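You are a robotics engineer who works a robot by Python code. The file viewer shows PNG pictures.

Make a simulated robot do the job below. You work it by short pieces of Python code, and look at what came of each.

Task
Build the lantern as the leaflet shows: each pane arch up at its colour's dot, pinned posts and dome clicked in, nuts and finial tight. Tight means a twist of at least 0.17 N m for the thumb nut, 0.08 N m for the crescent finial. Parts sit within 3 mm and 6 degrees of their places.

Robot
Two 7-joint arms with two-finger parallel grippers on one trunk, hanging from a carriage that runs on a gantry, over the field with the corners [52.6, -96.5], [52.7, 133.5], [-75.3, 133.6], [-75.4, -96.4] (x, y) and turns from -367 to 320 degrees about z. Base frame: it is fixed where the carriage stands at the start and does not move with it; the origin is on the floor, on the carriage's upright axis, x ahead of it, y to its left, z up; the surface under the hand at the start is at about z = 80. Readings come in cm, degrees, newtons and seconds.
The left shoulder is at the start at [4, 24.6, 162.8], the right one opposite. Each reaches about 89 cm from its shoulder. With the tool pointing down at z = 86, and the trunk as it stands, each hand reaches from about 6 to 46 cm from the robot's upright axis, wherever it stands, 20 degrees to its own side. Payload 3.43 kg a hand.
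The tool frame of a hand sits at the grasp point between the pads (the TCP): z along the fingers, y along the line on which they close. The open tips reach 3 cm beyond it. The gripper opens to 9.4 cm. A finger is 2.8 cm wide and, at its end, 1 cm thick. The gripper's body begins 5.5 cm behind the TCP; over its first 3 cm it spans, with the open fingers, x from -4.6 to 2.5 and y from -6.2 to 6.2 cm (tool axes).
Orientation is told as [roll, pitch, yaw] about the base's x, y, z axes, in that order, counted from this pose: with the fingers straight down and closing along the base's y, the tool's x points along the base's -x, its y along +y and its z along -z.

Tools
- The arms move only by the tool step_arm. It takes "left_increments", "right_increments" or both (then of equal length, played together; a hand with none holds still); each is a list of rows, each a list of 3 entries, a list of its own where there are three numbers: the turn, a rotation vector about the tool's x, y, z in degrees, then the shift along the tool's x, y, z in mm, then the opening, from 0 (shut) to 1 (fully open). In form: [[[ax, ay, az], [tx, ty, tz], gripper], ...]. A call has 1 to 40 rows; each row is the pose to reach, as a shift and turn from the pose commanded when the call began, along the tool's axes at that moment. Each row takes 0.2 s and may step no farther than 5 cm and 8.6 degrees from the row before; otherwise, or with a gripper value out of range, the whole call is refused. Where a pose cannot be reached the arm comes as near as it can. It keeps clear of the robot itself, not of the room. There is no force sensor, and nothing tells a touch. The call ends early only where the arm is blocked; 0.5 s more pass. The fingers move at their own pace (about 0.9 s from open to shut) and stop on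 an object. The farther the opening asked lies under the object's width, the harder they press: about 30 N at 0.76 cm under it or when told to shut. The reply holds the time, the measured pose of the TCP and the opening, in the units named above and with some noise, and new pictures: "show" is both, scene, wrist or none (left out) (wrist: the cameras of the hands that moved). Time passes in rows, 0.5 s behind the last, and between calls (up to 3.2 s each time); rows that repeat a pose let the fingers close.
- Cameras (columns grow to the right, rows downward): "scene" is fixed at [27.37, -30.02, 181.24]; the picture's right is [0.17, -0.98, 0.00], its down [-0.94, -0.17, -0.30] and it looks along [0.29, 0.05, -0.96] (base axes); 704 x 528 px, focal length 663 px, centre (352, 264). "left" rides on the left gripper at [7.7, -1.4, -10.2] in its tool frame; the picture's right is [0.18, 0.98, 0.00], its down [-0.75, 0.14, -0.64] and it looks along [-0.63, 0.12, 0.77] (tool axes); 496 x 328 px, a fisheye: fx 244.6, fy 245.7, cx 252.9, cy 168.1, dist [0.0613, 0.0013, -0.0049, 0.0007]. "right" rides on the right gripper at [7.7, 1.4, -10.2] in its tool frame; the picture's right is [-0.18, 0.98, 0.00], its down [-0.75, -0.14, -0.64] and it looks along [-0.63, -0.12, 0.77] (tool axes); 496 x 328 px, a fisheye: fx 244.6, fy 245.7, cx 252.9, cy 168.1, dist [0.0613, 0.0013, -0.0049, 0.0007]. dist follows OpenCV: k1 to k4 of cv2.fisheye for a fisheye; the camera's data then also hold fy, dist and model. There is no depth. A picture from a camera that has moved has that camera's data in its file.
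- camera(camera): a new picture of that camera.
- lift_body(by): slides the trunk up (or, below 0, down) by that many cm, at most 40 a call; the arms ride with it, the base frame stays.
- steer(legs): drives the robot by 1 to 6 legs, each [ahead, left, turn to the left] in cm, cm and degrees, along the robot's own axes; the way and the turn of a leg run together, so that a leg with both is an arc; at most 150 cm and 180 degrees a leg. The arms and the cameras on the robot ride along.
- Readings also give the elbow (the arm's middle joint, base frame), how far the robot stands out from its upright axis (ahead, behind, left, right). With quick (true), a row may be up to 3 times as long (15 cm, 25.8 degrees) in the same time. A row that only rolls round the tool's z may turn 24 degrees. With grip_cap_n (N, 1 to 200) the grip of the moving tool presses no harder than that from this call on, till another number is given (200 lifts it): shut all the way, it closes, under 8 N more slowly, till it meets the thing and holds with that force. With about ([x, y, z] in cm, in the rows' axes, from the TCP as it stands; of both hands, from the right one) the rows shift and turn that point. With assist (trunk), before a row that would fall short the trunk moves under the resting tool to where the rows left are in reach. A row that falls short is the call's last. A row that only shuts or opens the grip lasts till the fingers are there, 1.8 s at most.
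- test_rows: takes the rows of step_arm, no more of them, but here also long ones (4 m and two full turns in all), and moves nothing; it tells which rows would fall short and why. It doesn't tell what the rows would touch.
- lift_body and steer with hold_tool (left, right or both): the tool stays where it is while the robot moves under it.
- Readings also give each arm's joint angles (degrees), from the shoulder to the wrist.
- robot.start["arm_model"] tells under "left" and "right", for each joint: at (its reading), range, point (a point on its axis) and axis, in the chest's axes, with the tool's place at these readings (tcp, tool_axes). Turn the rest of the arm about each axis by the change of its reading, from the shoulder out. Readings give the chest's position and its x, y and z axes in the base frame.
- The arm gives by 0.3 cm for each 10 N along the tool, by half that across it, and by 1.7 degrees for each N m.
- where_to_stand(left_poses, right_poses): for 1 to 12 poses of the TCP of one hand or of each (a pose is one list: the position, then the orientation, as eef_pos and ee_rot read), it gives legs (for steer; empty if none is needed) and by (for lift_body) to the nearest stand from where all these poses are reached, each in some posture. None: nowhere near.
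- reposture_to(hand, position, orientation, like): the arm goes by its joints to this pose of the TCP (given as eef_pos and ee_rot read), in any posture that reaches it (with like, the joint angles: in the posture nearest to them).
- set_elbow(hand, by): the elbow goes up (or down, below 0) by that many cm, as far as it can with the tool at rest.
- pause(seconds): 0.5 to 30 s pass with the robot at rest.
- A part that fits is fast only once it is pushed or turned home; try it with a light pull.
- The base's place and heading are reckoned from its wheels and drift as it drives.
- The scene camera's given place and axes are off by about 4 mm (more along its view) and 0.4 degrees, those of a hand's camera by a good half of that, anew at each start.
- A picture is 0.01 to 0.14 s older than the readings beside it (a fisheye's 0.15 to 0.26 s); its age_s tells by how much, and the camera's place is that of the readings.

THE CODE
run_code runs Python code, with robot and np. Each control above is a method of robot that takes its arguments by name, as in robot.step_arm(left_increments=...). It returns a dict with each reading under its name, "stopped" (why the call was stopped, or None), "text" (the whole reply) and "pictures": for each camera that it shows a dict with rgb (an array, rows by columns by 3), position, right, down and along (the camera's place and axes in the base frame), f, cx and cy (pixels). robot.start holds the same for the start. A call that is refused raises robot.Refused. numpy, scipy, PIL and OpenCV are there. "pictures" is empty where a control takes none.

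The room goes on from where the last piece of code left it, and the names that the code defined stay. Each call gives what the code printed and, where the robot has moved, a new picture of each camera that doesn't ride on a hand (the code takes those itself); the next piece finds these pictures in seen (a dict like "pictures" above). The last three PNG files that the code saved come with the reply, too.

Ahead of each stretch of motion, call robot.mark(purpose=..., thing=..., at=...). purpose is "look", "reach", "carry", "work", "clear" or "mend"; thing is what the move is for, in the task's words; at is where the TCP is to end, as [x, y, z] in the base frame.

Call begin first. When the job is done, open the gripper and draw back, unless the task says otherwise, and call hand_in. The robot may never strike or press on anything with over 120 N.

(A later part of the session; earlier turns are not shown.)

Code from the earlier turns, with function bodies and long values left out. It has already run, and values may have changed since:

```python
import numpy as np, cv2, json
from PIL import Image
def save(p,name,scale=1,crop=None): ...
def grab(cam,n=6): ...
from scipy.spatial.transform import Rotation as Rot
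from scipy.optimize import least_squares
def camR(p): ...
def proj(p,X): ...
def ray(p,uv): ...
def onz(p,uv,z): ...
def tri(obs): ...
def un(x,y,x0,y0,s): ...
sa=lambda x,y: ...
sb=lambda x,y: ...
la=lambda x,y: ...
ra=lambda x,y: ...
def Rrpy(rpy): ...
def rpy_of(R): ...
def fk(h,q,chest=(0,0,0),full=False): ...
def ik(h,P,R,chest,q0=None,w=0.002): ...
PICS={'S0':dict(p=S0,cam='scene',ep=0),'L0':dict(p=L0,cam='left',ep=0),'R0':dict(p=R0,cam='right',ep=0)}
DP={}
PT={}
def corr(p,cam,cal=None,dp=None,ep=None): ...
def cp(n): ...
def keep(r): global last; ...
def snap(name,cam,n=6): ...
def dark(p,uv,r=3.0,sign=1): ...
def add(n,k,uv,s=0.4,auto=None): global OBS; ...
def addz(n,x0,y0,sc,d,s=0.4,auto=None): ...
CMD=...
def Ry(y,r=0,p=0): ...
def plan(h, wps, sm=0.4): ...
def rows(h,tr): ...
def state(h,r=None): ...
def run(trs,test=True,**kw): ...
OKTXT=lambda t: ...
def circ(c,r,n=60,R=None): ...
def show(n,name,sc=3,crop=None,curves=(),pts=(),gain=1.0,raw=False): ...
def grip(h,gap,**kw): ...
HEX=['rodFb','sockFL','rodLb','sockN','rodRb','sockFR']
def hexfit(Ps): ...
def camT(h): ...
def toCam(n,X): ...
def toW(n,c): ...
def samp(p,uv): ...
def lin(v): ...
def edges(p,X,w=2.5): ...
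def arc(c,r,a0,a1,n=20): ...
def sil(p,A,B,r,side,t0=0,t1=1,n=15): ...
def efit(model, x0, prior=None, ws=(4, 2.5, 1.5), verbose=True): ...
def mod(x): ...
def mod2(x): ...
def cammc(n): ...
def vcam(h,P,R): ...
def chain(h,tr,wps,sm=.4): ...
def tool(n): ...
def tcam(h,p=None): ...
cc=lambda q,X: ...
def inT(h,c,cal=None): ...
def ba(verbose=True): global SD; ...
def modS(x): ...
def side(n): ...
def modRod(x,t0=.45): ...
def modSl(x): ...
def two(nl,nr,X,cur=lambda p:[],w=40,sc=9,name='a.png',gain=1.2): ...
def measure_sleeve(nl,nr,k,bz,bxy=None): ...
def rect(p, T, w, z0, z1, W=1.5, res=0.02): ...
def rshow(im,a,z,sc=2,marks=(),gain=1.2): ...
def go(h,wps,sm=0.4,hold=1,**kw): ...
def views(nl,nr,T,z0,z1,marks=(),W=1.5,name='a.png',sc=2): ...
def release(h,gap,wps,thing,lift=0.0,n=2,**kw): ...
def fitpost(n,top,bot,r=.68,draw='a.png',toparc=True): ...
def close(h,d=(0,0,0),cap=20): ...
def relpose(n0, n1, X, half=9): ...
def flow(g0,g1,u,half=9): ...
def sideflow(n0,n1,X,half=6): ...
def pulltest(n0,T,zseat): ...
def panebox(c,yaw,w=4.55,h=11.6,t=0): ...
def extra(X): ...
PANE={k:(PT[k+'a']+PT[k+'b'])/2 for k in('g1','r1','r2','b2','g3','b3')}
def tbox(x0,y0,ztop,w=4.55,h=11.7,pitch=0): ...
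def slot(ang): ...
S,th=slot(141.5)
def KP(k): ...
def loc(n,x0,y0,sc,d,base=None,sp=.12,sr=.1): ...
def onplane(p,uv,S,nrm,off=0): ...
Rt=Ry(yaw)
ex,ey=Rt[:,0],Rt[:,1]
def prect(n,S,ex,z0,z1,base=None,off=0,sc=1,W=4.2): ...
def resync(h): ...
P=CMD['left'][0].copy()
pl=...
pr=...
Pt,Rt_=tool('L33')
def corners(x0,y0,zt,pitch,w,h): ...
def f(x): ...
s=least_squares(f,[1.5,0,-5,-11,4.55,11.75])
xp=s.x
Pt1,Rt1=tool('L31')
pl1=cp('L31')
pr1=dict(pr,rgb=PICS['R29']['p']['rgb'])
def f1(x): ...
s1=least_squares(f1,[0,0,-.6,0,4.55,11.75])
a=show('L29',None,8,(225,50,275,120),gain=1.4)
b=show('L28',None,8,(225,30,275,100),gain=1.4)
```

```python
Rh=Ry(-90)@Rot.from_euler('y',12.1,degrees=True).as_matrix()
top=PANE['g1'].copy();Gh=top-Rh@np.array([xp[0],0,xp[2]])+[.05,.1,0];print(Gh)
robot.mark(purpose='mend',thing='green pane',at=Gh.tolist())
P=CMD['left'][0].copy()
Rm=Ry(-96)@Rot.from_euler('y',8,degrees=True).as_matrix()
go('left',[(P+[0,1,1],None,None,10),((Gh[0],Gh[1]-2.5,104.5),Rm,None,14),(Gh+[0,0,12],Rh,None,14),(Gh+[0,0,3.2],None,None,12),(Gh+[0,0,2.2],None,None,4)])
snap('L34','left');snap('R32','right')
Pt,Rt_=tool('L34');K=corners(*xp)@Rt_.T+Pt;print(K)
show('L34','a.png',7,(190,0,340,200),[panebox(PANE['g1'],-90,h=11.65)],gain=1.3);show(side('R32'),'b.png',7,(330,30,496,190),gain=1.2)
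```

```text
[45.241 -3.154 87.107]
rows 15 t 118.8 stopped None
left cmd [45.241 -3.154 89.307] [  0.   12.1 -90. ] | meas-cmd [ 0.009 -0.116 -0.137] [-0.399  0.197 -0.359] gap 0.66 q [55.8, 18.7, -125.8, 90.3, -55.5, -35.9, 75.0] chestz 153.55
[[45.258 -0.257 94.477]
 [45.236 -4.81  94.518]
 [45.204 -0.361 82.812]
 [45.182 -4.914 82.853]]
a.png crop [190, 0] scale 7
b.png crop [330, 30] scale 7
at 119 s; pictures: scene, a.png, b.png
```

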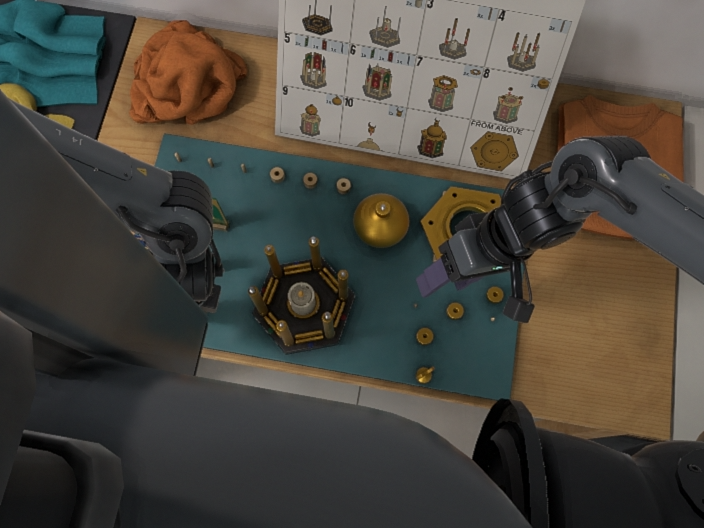

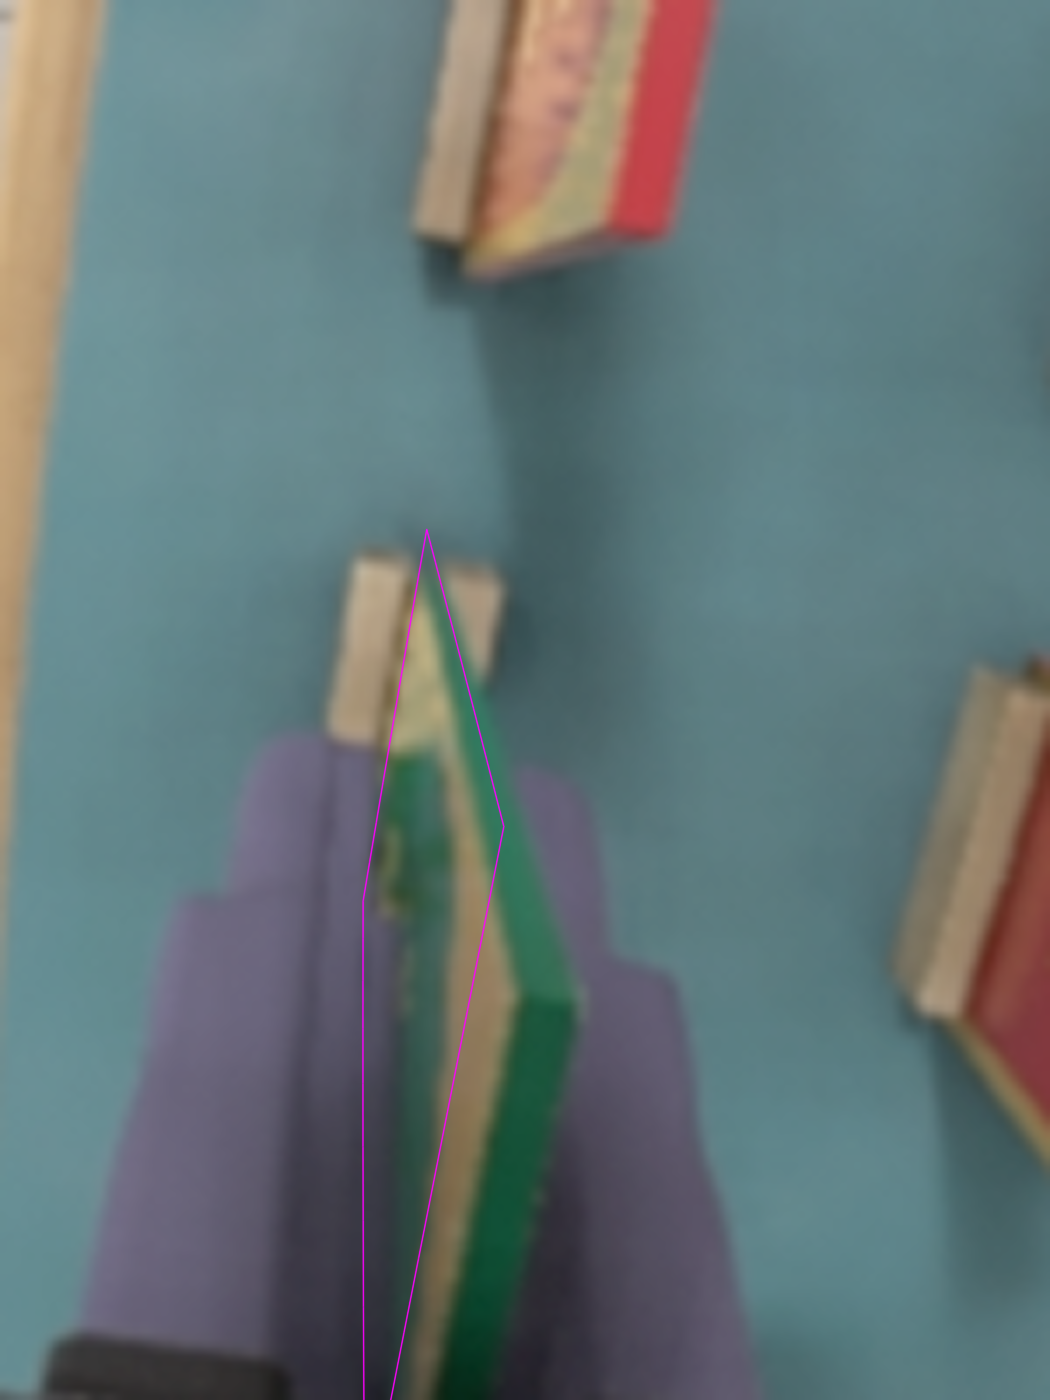

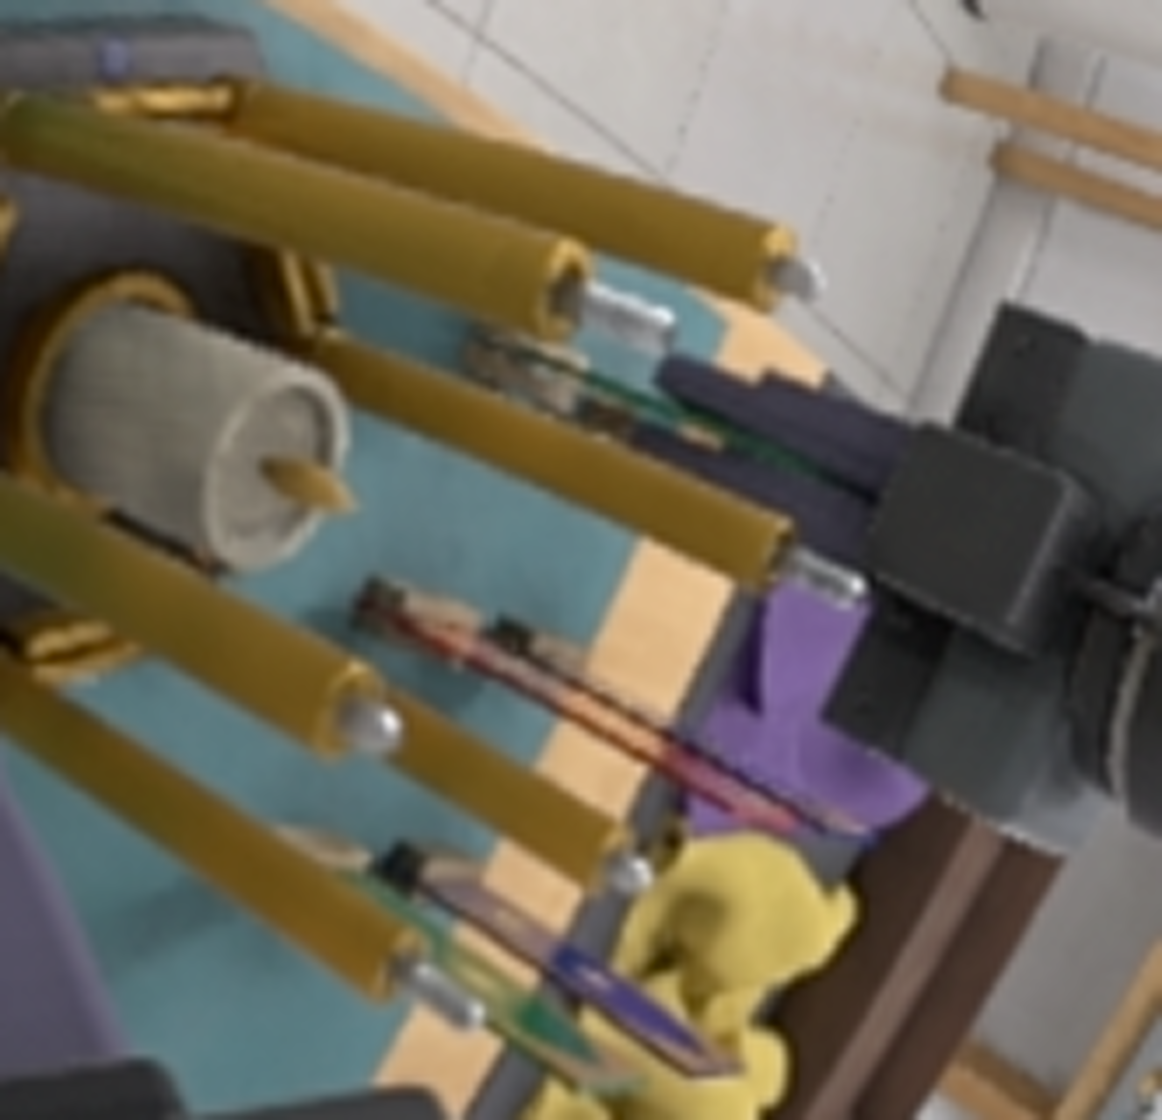

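```python
P=CMD['left'][0]+[0,.15,0]
go('left',[(P+[0,0,-1.2],None,None,3)],hold=0)
d=last['left_eef_pos'][2]-CMD['left'][0][2]
if d<.15:
    go('left',[(P+[0,0,-2.05],None,None,3)],hold=0)
snap('L35','left');Pt,Rt_=tool('L35');print(corners(*xp)@Rt_.T+Pt)
show('L35','a.png',7,(190,0,340,200),[panebox(PANE['g1'],-90,h=11.65)],gain=1.3)
```

```text
rows 4 t 120.1 stopped None
left cmd [45.241 -3.004 88.107] [  0.   12.1 -90. ] | meas-cmd [ 0.009  0.004 -0.187] [-0.399  0.197 -0.359] gap 0.66 q [54.8, 18.3, -126.3, 88.0, -53.6, -35.5, 73.1] chestz 153.55
rows 4 t 121.2 stopped None
left cmd [45.241 -3.004 87.257] [  0.   12.1 -90. ] | meas-cmd [ 0.069 -0.076  0.003] [-0.2    0.099 -0.379] gap 0.66 q [52.2, 19.3, -123.3, 86.2, -53.9, -37.2, 70.3] chestz 153.57
[[45.186  0.09  92.789]
 [45.162 -4.463 92.808]
 [45.151  0.04  81.123]
 [45.126 -4.512 81.143]]
a.png crop [190, 0] scale 7
at 121 s; pictures: scene, a.png
```

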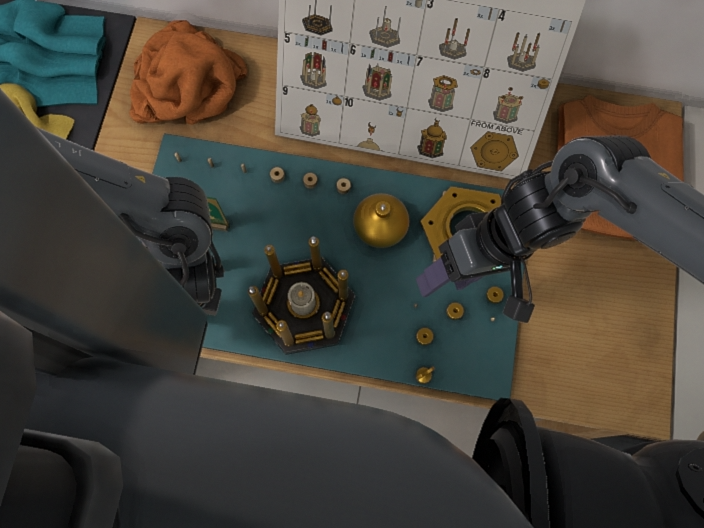

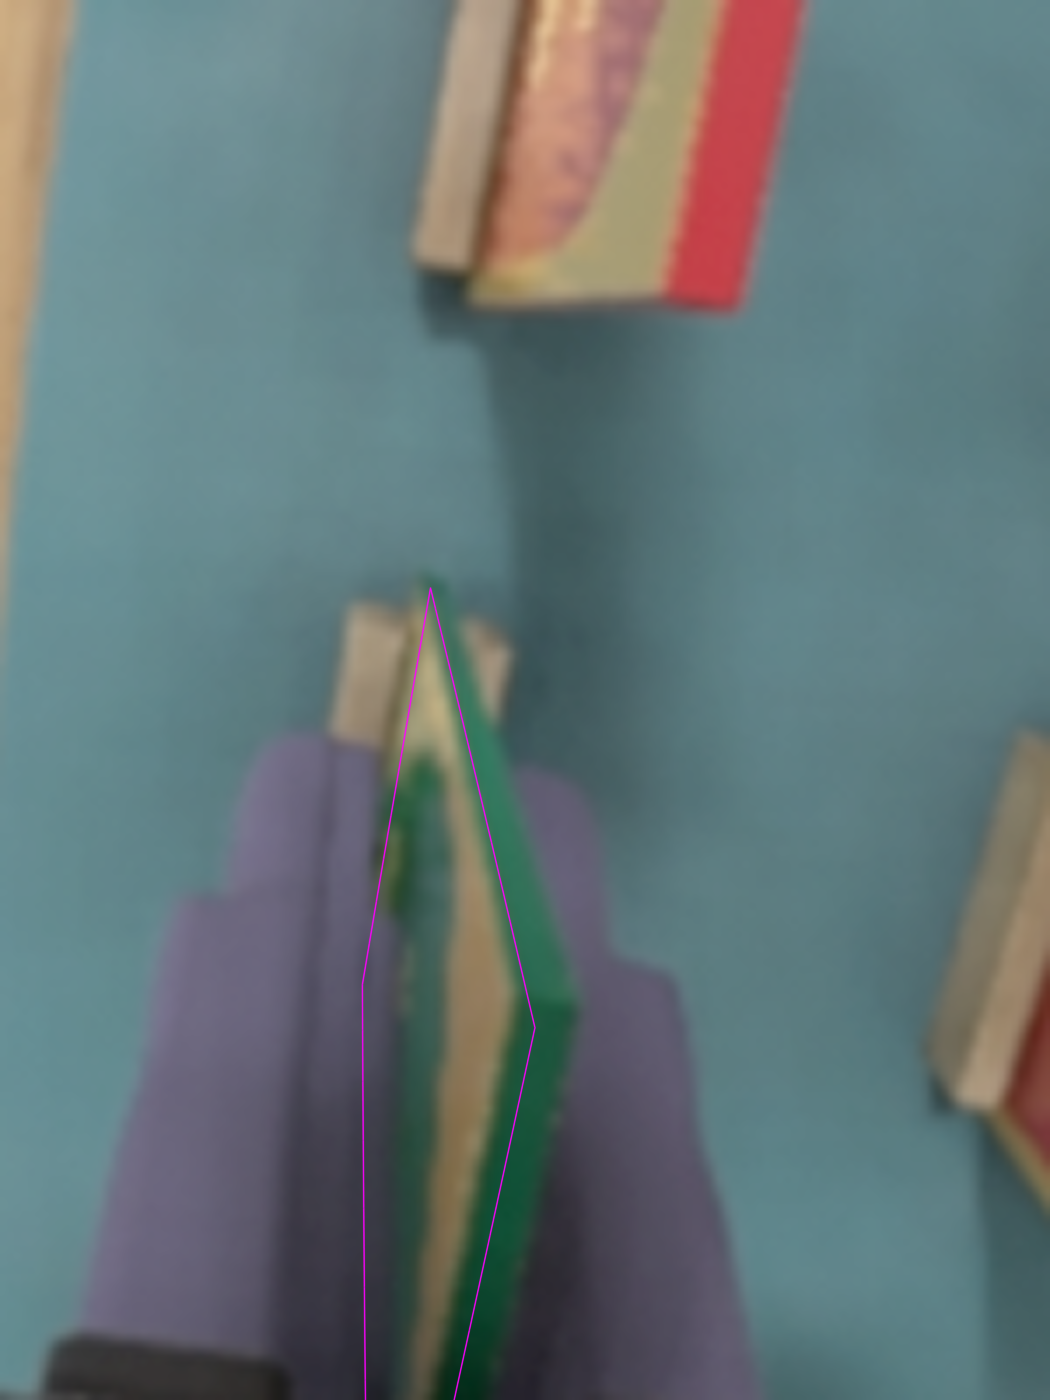

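```python
P,R,g=CMD['left'];Gs=np.array([45.2,-2.25,92.0]);robot.mark(purpose='mend',thing='green pane',at=Gs.tolist())
tr=[(P,R,1.9)]*2;tr=chain('left',tr,[(P+[0,.1,1.5],None,None,6),(Gs,-90,None,8)]);run({'left':tr+[tr[-1]]})
snap('L36','left')
show(tcam('left',PICS['L36']['p']),'a.png',7,(190,20,320,215),[tbox(0,0,-.6,h=11.65)],gain=1.3)
```

```text
rows 9 t 123.6 stopped None
left cmd [45.2  -2.25 92.  ] [  0.   0. -90.] | meas-cmd [ 0.14 -0.03 -0.08] [ 0.001  0.2   -0.3  ] gap 1.85 q [57.7, 32.6, -123.6, 101.4, -42.0, -35.4, 61.0] chestz 153.55
a.png crop [190, 20] scale 7
at 124 s; pictures: scene, a.png
```

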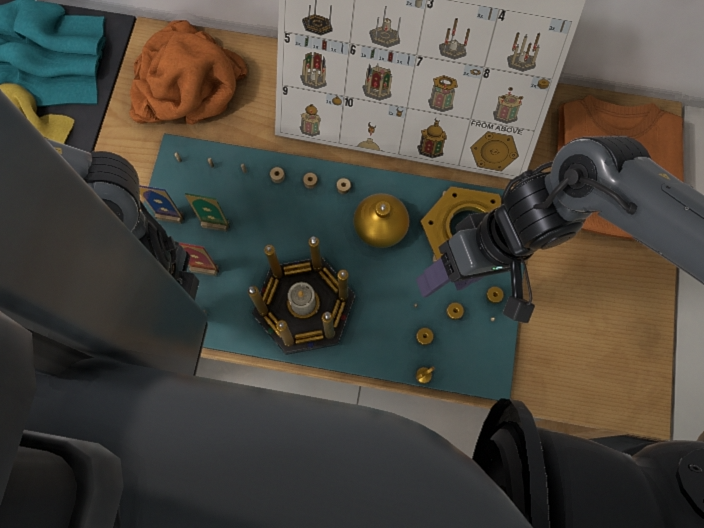

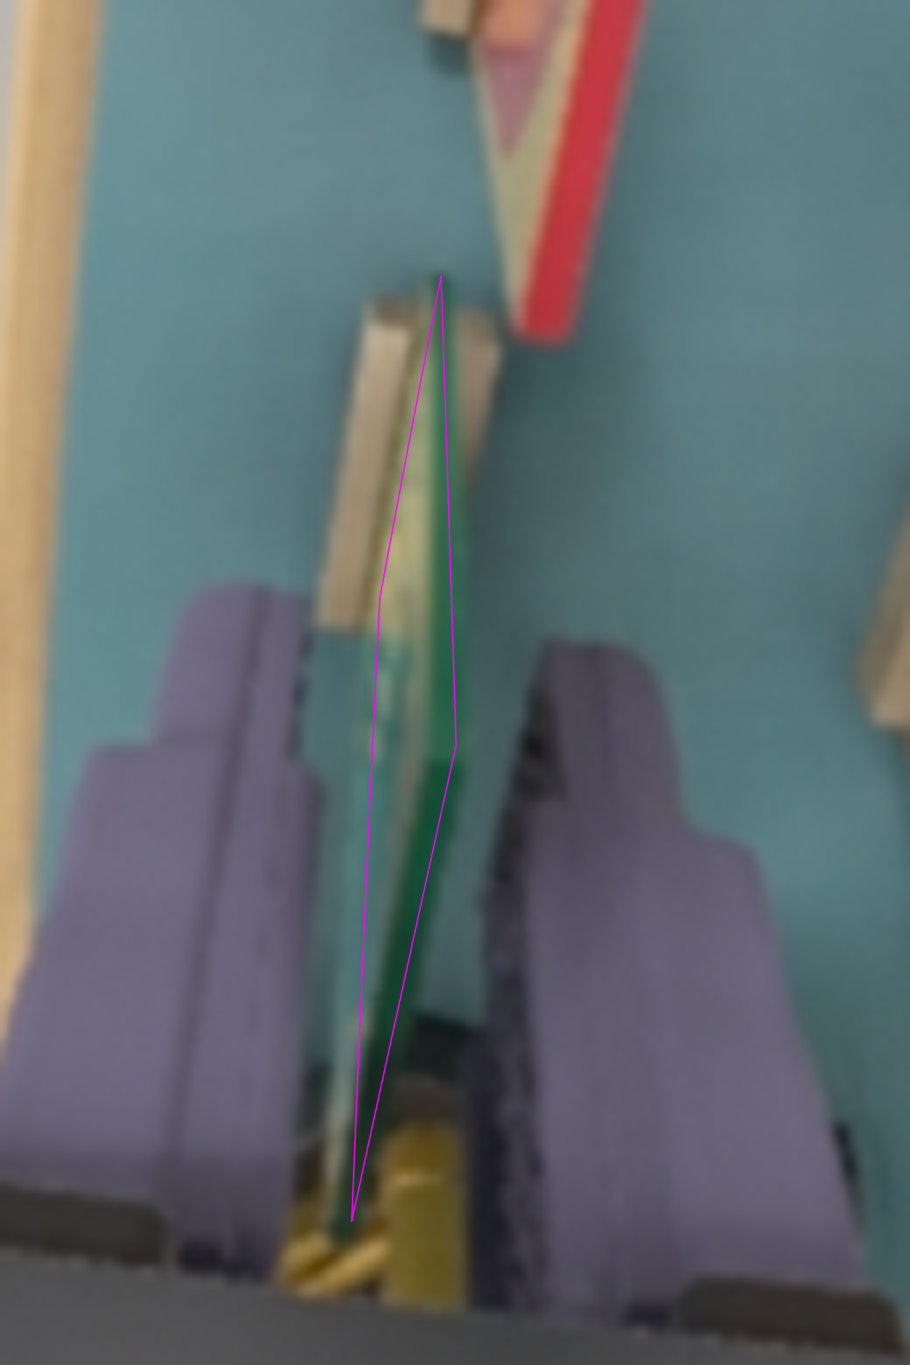

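```python
def loc(n,x0,y0,sc,d,base=None,sp=.15,sr=(.08,.08,.4)):
    P=PICS[n];X=np.array([KP(k) for k in d]);U=np.array([un(v[0],v[1],x0,y0,sc) for v in d.values()])
    b=corr(P['p'],P['cam']) if base is None else base
    s=least_squares(lambda e:np.r_[(proj(corr(b,'left',np.zeros(6),e),X)-U).ravel()/.35,e[:3]/sp,e[3:]/sr],np.zeros(6),loss='soft_l1')
    print(n,'dp',s.x,'res',dict(zip(d,np.round(s.fun[:-6].reshape(-1,2)*.35,1).tolist())))
    q=corr(b,'left',np.zeros(6),s.x)
    if base is None: DP[n]=s.x
    return q
close('left',(-.05,-.04,0),cap=20)
assert .5<last['left_finger_gap']<.8
S,th=slot(141.5);yaw=th-270-.2;no=np.array([np.cos(np.radians(th)),np.sin(np.radians(th)),0])
G=np.array([S[0]+.05,S[1]+.05,95.3]);robot.mark(purpose='carry',thing='green pane',at=[G[0],G[1],93.5])
P=CMD['left'][0]
go('left',[(P+[0,0,3.5],None,None,9),(G+4.5*no+[0,1,.8],yaw+4,None,14),(G+2.2*no,yaw,None,8),(G+1.3*no,None,None,4)])
snap('L37','left');snap('R33','right')
show('L37','a.png',5,(160,0,460,230),gain=1.3);show(side('R33'),'b.png',7,(300,0,496,150),gain=1.2)
```

```text
rows 2 t 124.7 stopped None
left cmd [45.15 -2.29 92.  ] [  0.   0. -90.] | meas-cmd [ 0.11 -0.04 -0.09] [ 0.101  0.2   -0.3  ] gap 0.65 q [57.6, 32.7, -123.6, 101.6, -42.0, -35.6, 61.0] chestz 153.55
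rows 13 t 127.6 stopped None
left cmd [ 44.451 -14.76   95.3  ] [   0.       0.    -128.726] | meas-cmd [-0.051  0.    -0.19 ] [-0.281 -0.031 -0.074] gap 0.7 q [61.8, 11.3, -123.8, 99.4, -54.4, -33.4, 46.8] chestz 153.52
a.png crop [160, 0] scale 5
b.png crop [300, 0] scale 7
at 128 s; pictures: scene, a.png, b.png
```

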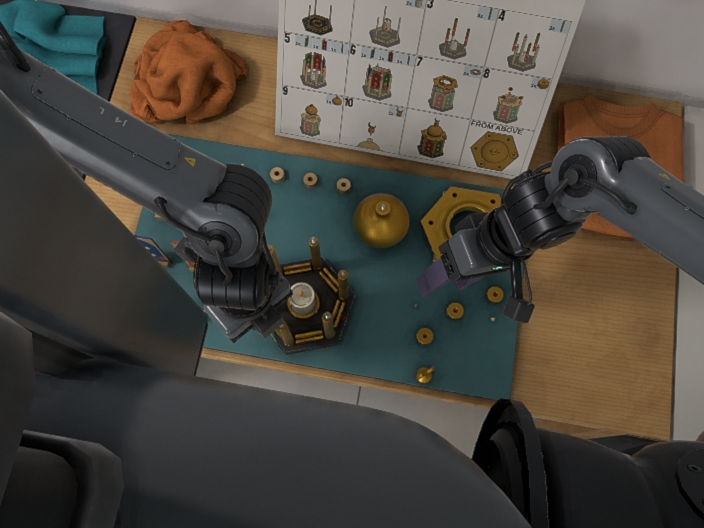

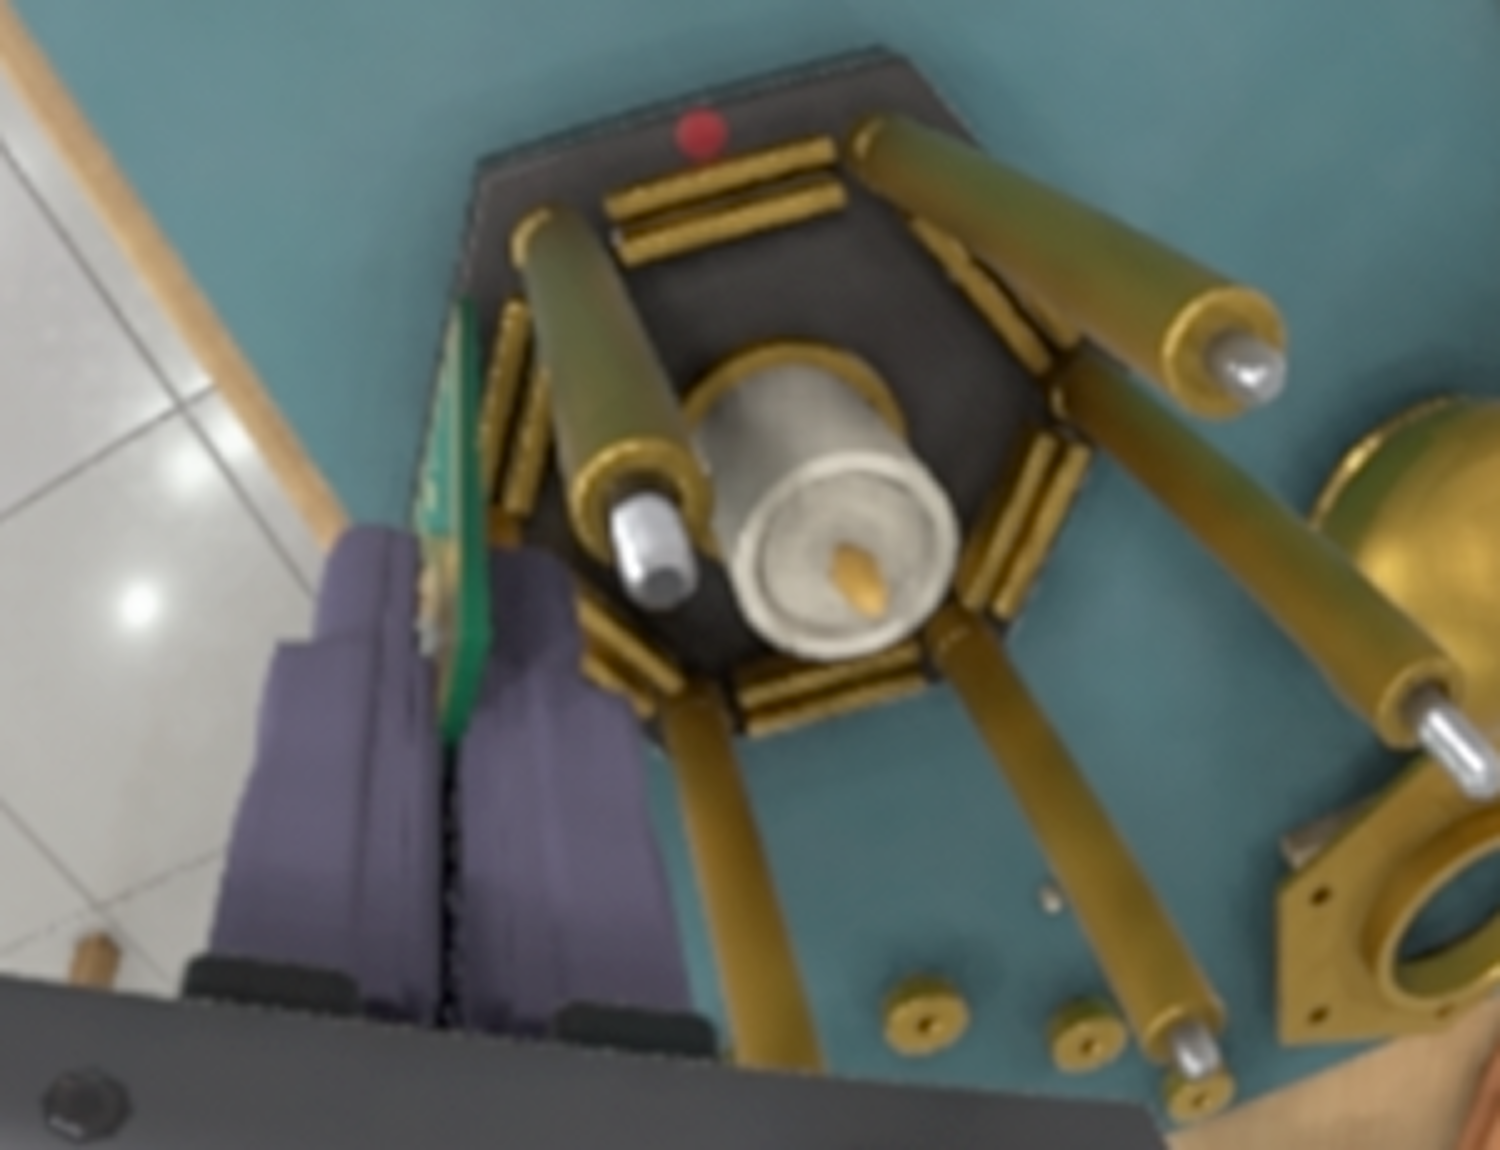

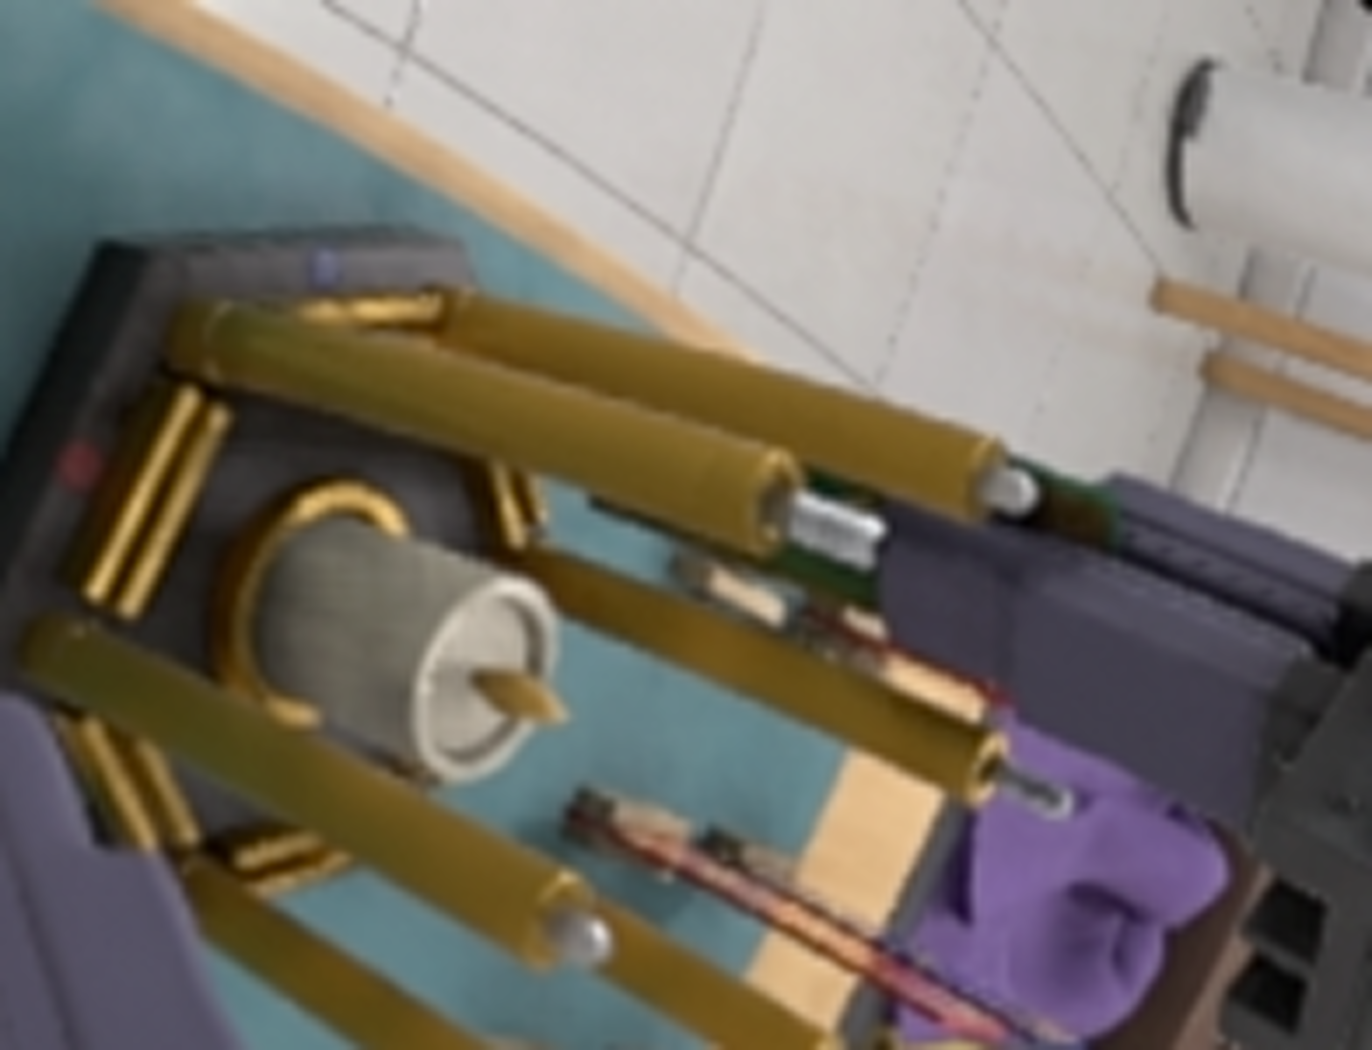

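```python
def rails(ang,L=1.9,o=.38,z=83.35):
    S,th=slot(ang);n=np.array([np.cos(np.radians(th)),np.sin(np.radians(th)),0]);t=np.cross([0,0,1],n);S=np.array([S[0],S[1],z])
    return [np.linspace(S+n*s*o-t*L,S+n*s*o+t*L,8) for s in(1,-1)]
def lantern(): return [(r,1) for a in np.arange(21.5,360,60) for r in rails(a)]+[(circ(KP(k),.68),1) for k in('tL','tR','tF','tN','tFL','tFR')]+[(circ(PT[k],.75),1) for k in HEX]
def panemeas(n,x0,y0,sc,uvb,uvt,S,yaw,zb=10.99,zt=-.68):
    pl=cp(n);Pt,Rt_=tool(n);Rs=Ry(yaw);out=[]
    for uv,zz in((uvb,zb),(uvt,zt)):
        X=onplane(pl,un(*uv,x0,y0,sc),Pt,Rt_[:,2],zz);d=(X-S)@Rs;out.append([d[0]-2.28,d[1],X[2]]);print('corner in tool',(X-Pt)@Rt_,' along-err %.3f normal %.3f z %.2f'%tuple(out[-1]))
    print('tool rpy vs slot',np.degrees(Rot.from_matrix(Rs.T@Rt_).as_rotvec()),'tool pos',(Pt-S)@Rs)
    return np.array(out)
loc('L37',160,0,5,dict(tL=(641,500),rodLt=(660,583),tFL=(1224,352),tF=(1418,700),rodFt=(1477,783),dotRL=(702,132),tFR=(1183,1023)))
m=panemeas('L37',160,0,5,(466,300),(474,628),S,th-270)
show('L37','a.png',6,(220,0,450,170),lantern(),gain=1.3)
```

```text
L37 dp [-0.179 -0.083 -0.201  0.007  0.021  0.803] res {'tL': [-0.2, 0.2], 'rodLt': [1.4, 0.2], 'tFL': [-0.5, -0.5], 'tF': [-0.7, -0.0], 'rodFt': [2.3, -0.5], 'dotRL': [0.5, -0.2], 'tFR': [-0.4, 0.6]}
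corner in tool [ 2.232  0.035 10.99 ]  along-err -0.308 normal -1.397 z 83.94
corner in tool [ 2.357 -0.027 -0.68 ]  along-err -0.169 normal -1.479 z 95.61
tool rpy vs slot [-0.094 -0.075 -0.438] tool pos [ -0.246  -1.433 -11.467]
a.png crop [220, 0] scale 6
at 128 s; pictures: a.png
```

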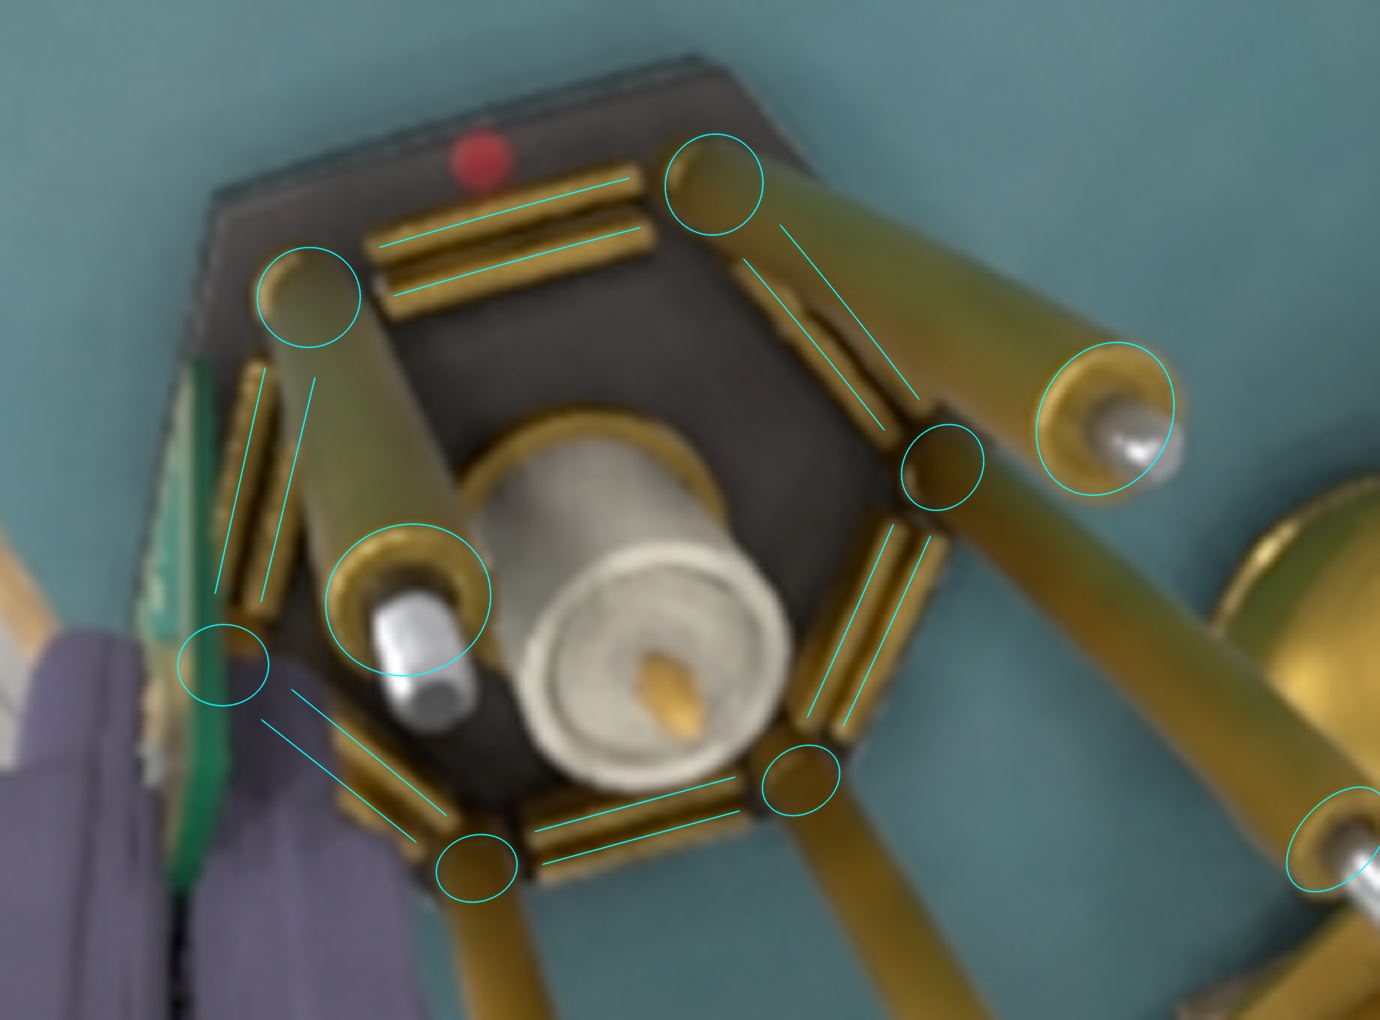

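```python
LM=dict(L=2.1,o=.43,z=83.5,zs=94.3,zd=82.45,rd=6.45)
def KP(k,m=None):
    m=m or LM;C,a,e=hexfit([PT[q] for q in HEX]);a0=np.angle(a)
    if isinstance(k,tuple):
        th=a0+np.radians(round((k[1]+8.5)/30)*30);n=np.array([np.cos(th),np.sin(th),0]);t=np.cross([0,0,1],n);c=np.array([C[0],C[1],0])
        if k[0]=='d': return c+n*m['rd']+[0,0,m['zd']]
        return c+n*(5.37+(m['o'] if k[0]=='o' else -m['o']))+t*k[2]*m['L']+[0,0,m['z']]   # k[2]=+1: counterclockwise end
    mm={'tL':'rodLb','tR':'rodRb','tF':'rodFb','tN':'sockN','tFL':'sockFL','tFR':'sockFR'}
    if k in mm: return np.array([*PT[mm[k]][:2],m['zs']])
    return PT[k]
CL={'L37':[(220,0,6,{('o',81.5,1):(367,250),('o',81.5,-1):(640,177),('i',81.5,1):(385,307),('i',81.5,-1):(655,233),('o',141.5,-1):(261,360),('i',141.5,1):(258,618),('i',21.5,1):(738,262),('i',21.5,-1):(893,443),('i',321.5,1):(898,521),('i',321.5,-1):(803,729),('o',321.5,1):(940,538),('o',321.5,-1):(843,740),('i',261.5,-1):(528,838),('o',261.5,-1):(541,876),('d',81.5):(482,159),'tL':(409,600),'tFL':(1110,422),'tF':(1343,842)})],
'L33':[(160,0,5,{('o',81.5,1):(509,134),('o',81.5,-1):(675,82),('i',81.5,1):(520,168),('i',81.5,-1):(684,117),('o',141.5,1):(417,359),('i',141.5,1):(449,364),('i',21.5,-1):(853,245),('o',21.5,-1):(875,222),('i',321.5,1):(860,298),('i',321.5,-1):(813,438),('o',321.5,1):(889,307),('o',321.5,-1):(838,446),('i',261.5,-1):(630,520),('o',261.5,-1):(637,543),('i',261.5,1):(770,478),('o',261.5,1):(779,502),('d',81.5):(579,76),('d',141.5):(406,267),'tL':(478,266),'tFL':(849,162),'tFR':(935,698),'tF':(1066,418)})],
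'R7':[(140,0,6,{('o',141.5,1):(656,71),('o',141.5,-1):(1040,210),('i',141.5,1):(629,141),('i',141.5,-1):(1010,287),('o',81.5,1):(1160,382),('o',81.5,-1):(1165,712),('i',81.5,1):(1082,392),('i',81.5,-1):(1100,720),('o',201.5,-1):(435,115),('o',201.5,1):(165,392),('i',201.5,-1):(490,171),('i',201.5,1):(225,443),('d',141.5):(866,69),('d',201.5):(269,200),'sockN':(538,75),'sockFL':(1133,788),'rodLb':(1112,289),'rodRb':(133,480)})],
'L15':[(100,0,4,{('o',141.5,1):(437,166),('o',141.5,-1):(577,312),('i',141.5,1):(406,196),('i',141.5,-1):(547,338),('o',201.5,-1):(333,135),('o',201.5,1):(141,197),('i',201.5,-1):(343,172),('i',201.5,1):(155,234),('o',261.5,1):(75,437),('i',261.5,1):(106,445),('d',141.5):(533,208),('d',201.5):(236,126),'sockN':(381,143),'sockFR':(90,477)})]}
keys=['L','o','z','zs','zd','rd'];names=list(CL)
def f(x,det=False):
    m=dict(zip(keys,x[:6]));r=[];D={}
    for i,n in enumerate(names):
        e=x[6+6*i:12+6*i];P=PICS[n];q=corr(corr(P['p'],P['cam']),'left',np.zeros(6),e)
        for x0,y0,sc,d in CL[n]:
            ee=proj(q,np.array([KP(k,m) for k in d]))-np.array([un(*v,x0,y0,sc) for v in d.values()]);r.append(ee.ravel()/.3);D[n]=(e,np.sqrt((ee**2).mean()),[(k,np.round(v,1).tolist()) for k,v in zip(d,ee) if abs(v).max()>.7])
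        r+= [e[:3]/.15,e[3:]/[.08,.08,.5]]
    return D if det else np.concatenate(r)
s=least_squares(f,np.r_[[LM[k] for k in keys],np.zeros(6*len(names))],loss='soft_l1');LM.update(zip(keys,s.x[:6]));print(LM)
for n,v in f(s.x,True).items(): print(n,v);DP[n]=v[0]
m=panemeas('L37',220,0,6,(200,360),(208,762),S,th-270)
pr=loc('R33',300,0,7,{'tN':(985,480),'tR':(772,501),'tL':(985,769),'tFR':(556,919),('d',201.5):(325,266),('d',261.5):(78,465),('o',261.5,-1):(191,388),('o',261.5,1):(92,600),('i',261.5,-1):(222,405),('i',261.5,1):(128,617)},base=side('R33'))
Rs=Ry(th-270);Image.fromarray(prect('R33',S,Rs[:,0],82,97,pr,-1.43+.13,sc=1.5)).save('a.png')
```

```text
{'L': np.float64(2.04998283956118), 'o': np.float64(0.41789602727520325), 'z': np.float64(83.49844013190562), 'zs': np.float64(94.2943226172049), 'zd': np.float64(82.49556637035573), 'rd': np.float64(6.429275778565276)}
L37 (array([-0.204, -0.108, -0.273,  0.072, -0.088,  0.848]), np.float64(0.34007199497756074), [(('i', 21.5, 1), [0.1, -0.9]), (('o', 261.5, -1), [-0.9, -0.1])])
L33 (array([-0.131, -0.084, -0.192, -0.001, -0.01 ,  0.444]), np.float64(0.3045497833970576), [(('i', 261.5, -1), [-0.1, -0.8]), ('tL', [-0.1, 0.8])])
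R7 (array([ 0.066, -0.017, -0.003,  0.01 ,  0.006, -0.109]), np.float64(0.3650157708300013), [(('o', 141.5, 1), [-0.0, -0.7]), (('i', 141.5, 1), [-0.1, 1.0]), (('i', 201.5, -1), [-0.1, 0.9])])
L15 (array([ 0.023,  0.08 , -0.155,  0.043,  0.02 ,  0.002]), np.float64(0.563130903074026), [(('o', 201.5, -1), [-2.0, 0.3]), (('i', 201.5, -1), [-1.4, 1.2])])
corner in tool [ 2.236  0.045 10.99 ]  along-err -0.294 normal -1.371 z 83.86
corner in tool [ 2.284 -0.02  -0.68 ]  along-err -0.256 normal -1.464 z 95.53
tool rpy vs slot [-0.139  0.044 -0.482] tool pos [ -0.259  -1.423 -11.38 ]
R33 dp [ 0.265  0.178 -0.118  0.009  0.012  0.629] res {'tN': [-0.3, -0.3], 'tR': [-0.2, 0.7], 'tL': [0.2, -0.5], 'tFR': [-0.1, 0.4], ('d', 201.5): [0.1, 0.0], ('d', 261.5): [0.6, 0.1], ('o', 261.5, -1): [0.2, -0.3], ('o', 261.5, 1): [-0.1, -0.1], ('i', 261.5, -1): [0.2, 0.2], ('i', 261.5, 1): [-0.6, -0.2]}
at 128 s; pictures: a.png
```

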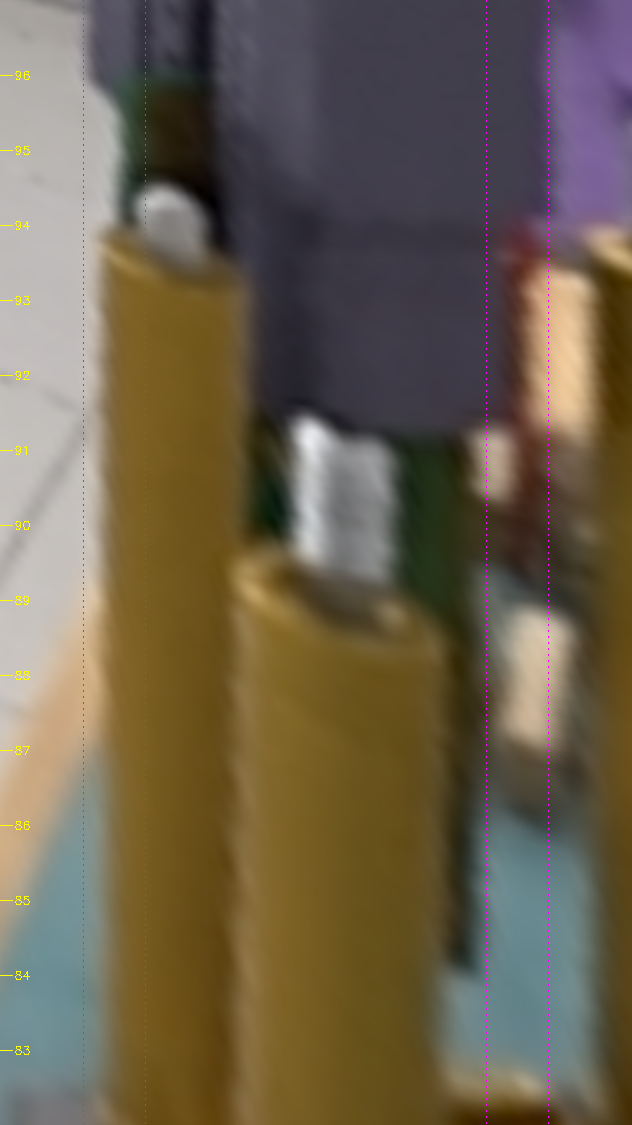

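```python
P=CMD['left'][0].copy();ex,ey=Rs[:,0],Rs[:,1];y2=yaw-.45
P1=P+.23*ex+.4*ey;P2=P+.23*ex+1.39*ey
go('left',[(P1,y2,None,2.5),(P2,None,None,2.5),(P2,None,None,2.5,.15),(P2+[0,0,-.95],None,None,2.5)])
snap('L38','left');snap('R34','right');snap('S34','scene')
show('L38','a.png',6,(190,0,420,170),gain=1.3);show(side('R34'),'b.png',7,(300,0,496,150),gain=1.2)
def sceneshift(a,b):
    g0=PICS[a]['p']['rgb'].astype(np.float32).mean(2);g1=PICS[b]['p']['rgb'].astype(np.float32).mean(2);p=cp(a)
    for k in(('d',261.5),('d',201.5),'ring',('i',321.5,1)):
        X=KP(k);u=proj(p,X)[0];print(k,(onz(p,u+flow(g0,g1,u,5),X[2])-X)[:2],end=' ')
    print()
sceneshift('S31','S34')
```

```text
rows 9 t 129.5 stopped None
left cmd [ 45.682 -15.446  94.35 ] [   0.       0.    -129.176] | meas-cmd [ 0.028 -0.104 -0.04 ] [-0.141 -0.014 -0.124] gap 0.7 q [61.4, 10.0, -123.3, 95.5, -53.6, -31.6, 44.1] chestz 153.52
a.png crop [190, 0] scale 6
b.png crop [300, 0] scale 7
('d', 261.5) [-0.014 -0.005] ('d', 201.5) [ 0.007 -0.021] ring [0.005 0.055] ('i', 321.5, 1) [ 0.003 -0.023]
at 130 s; pictures: scene, a.png, b.png
```

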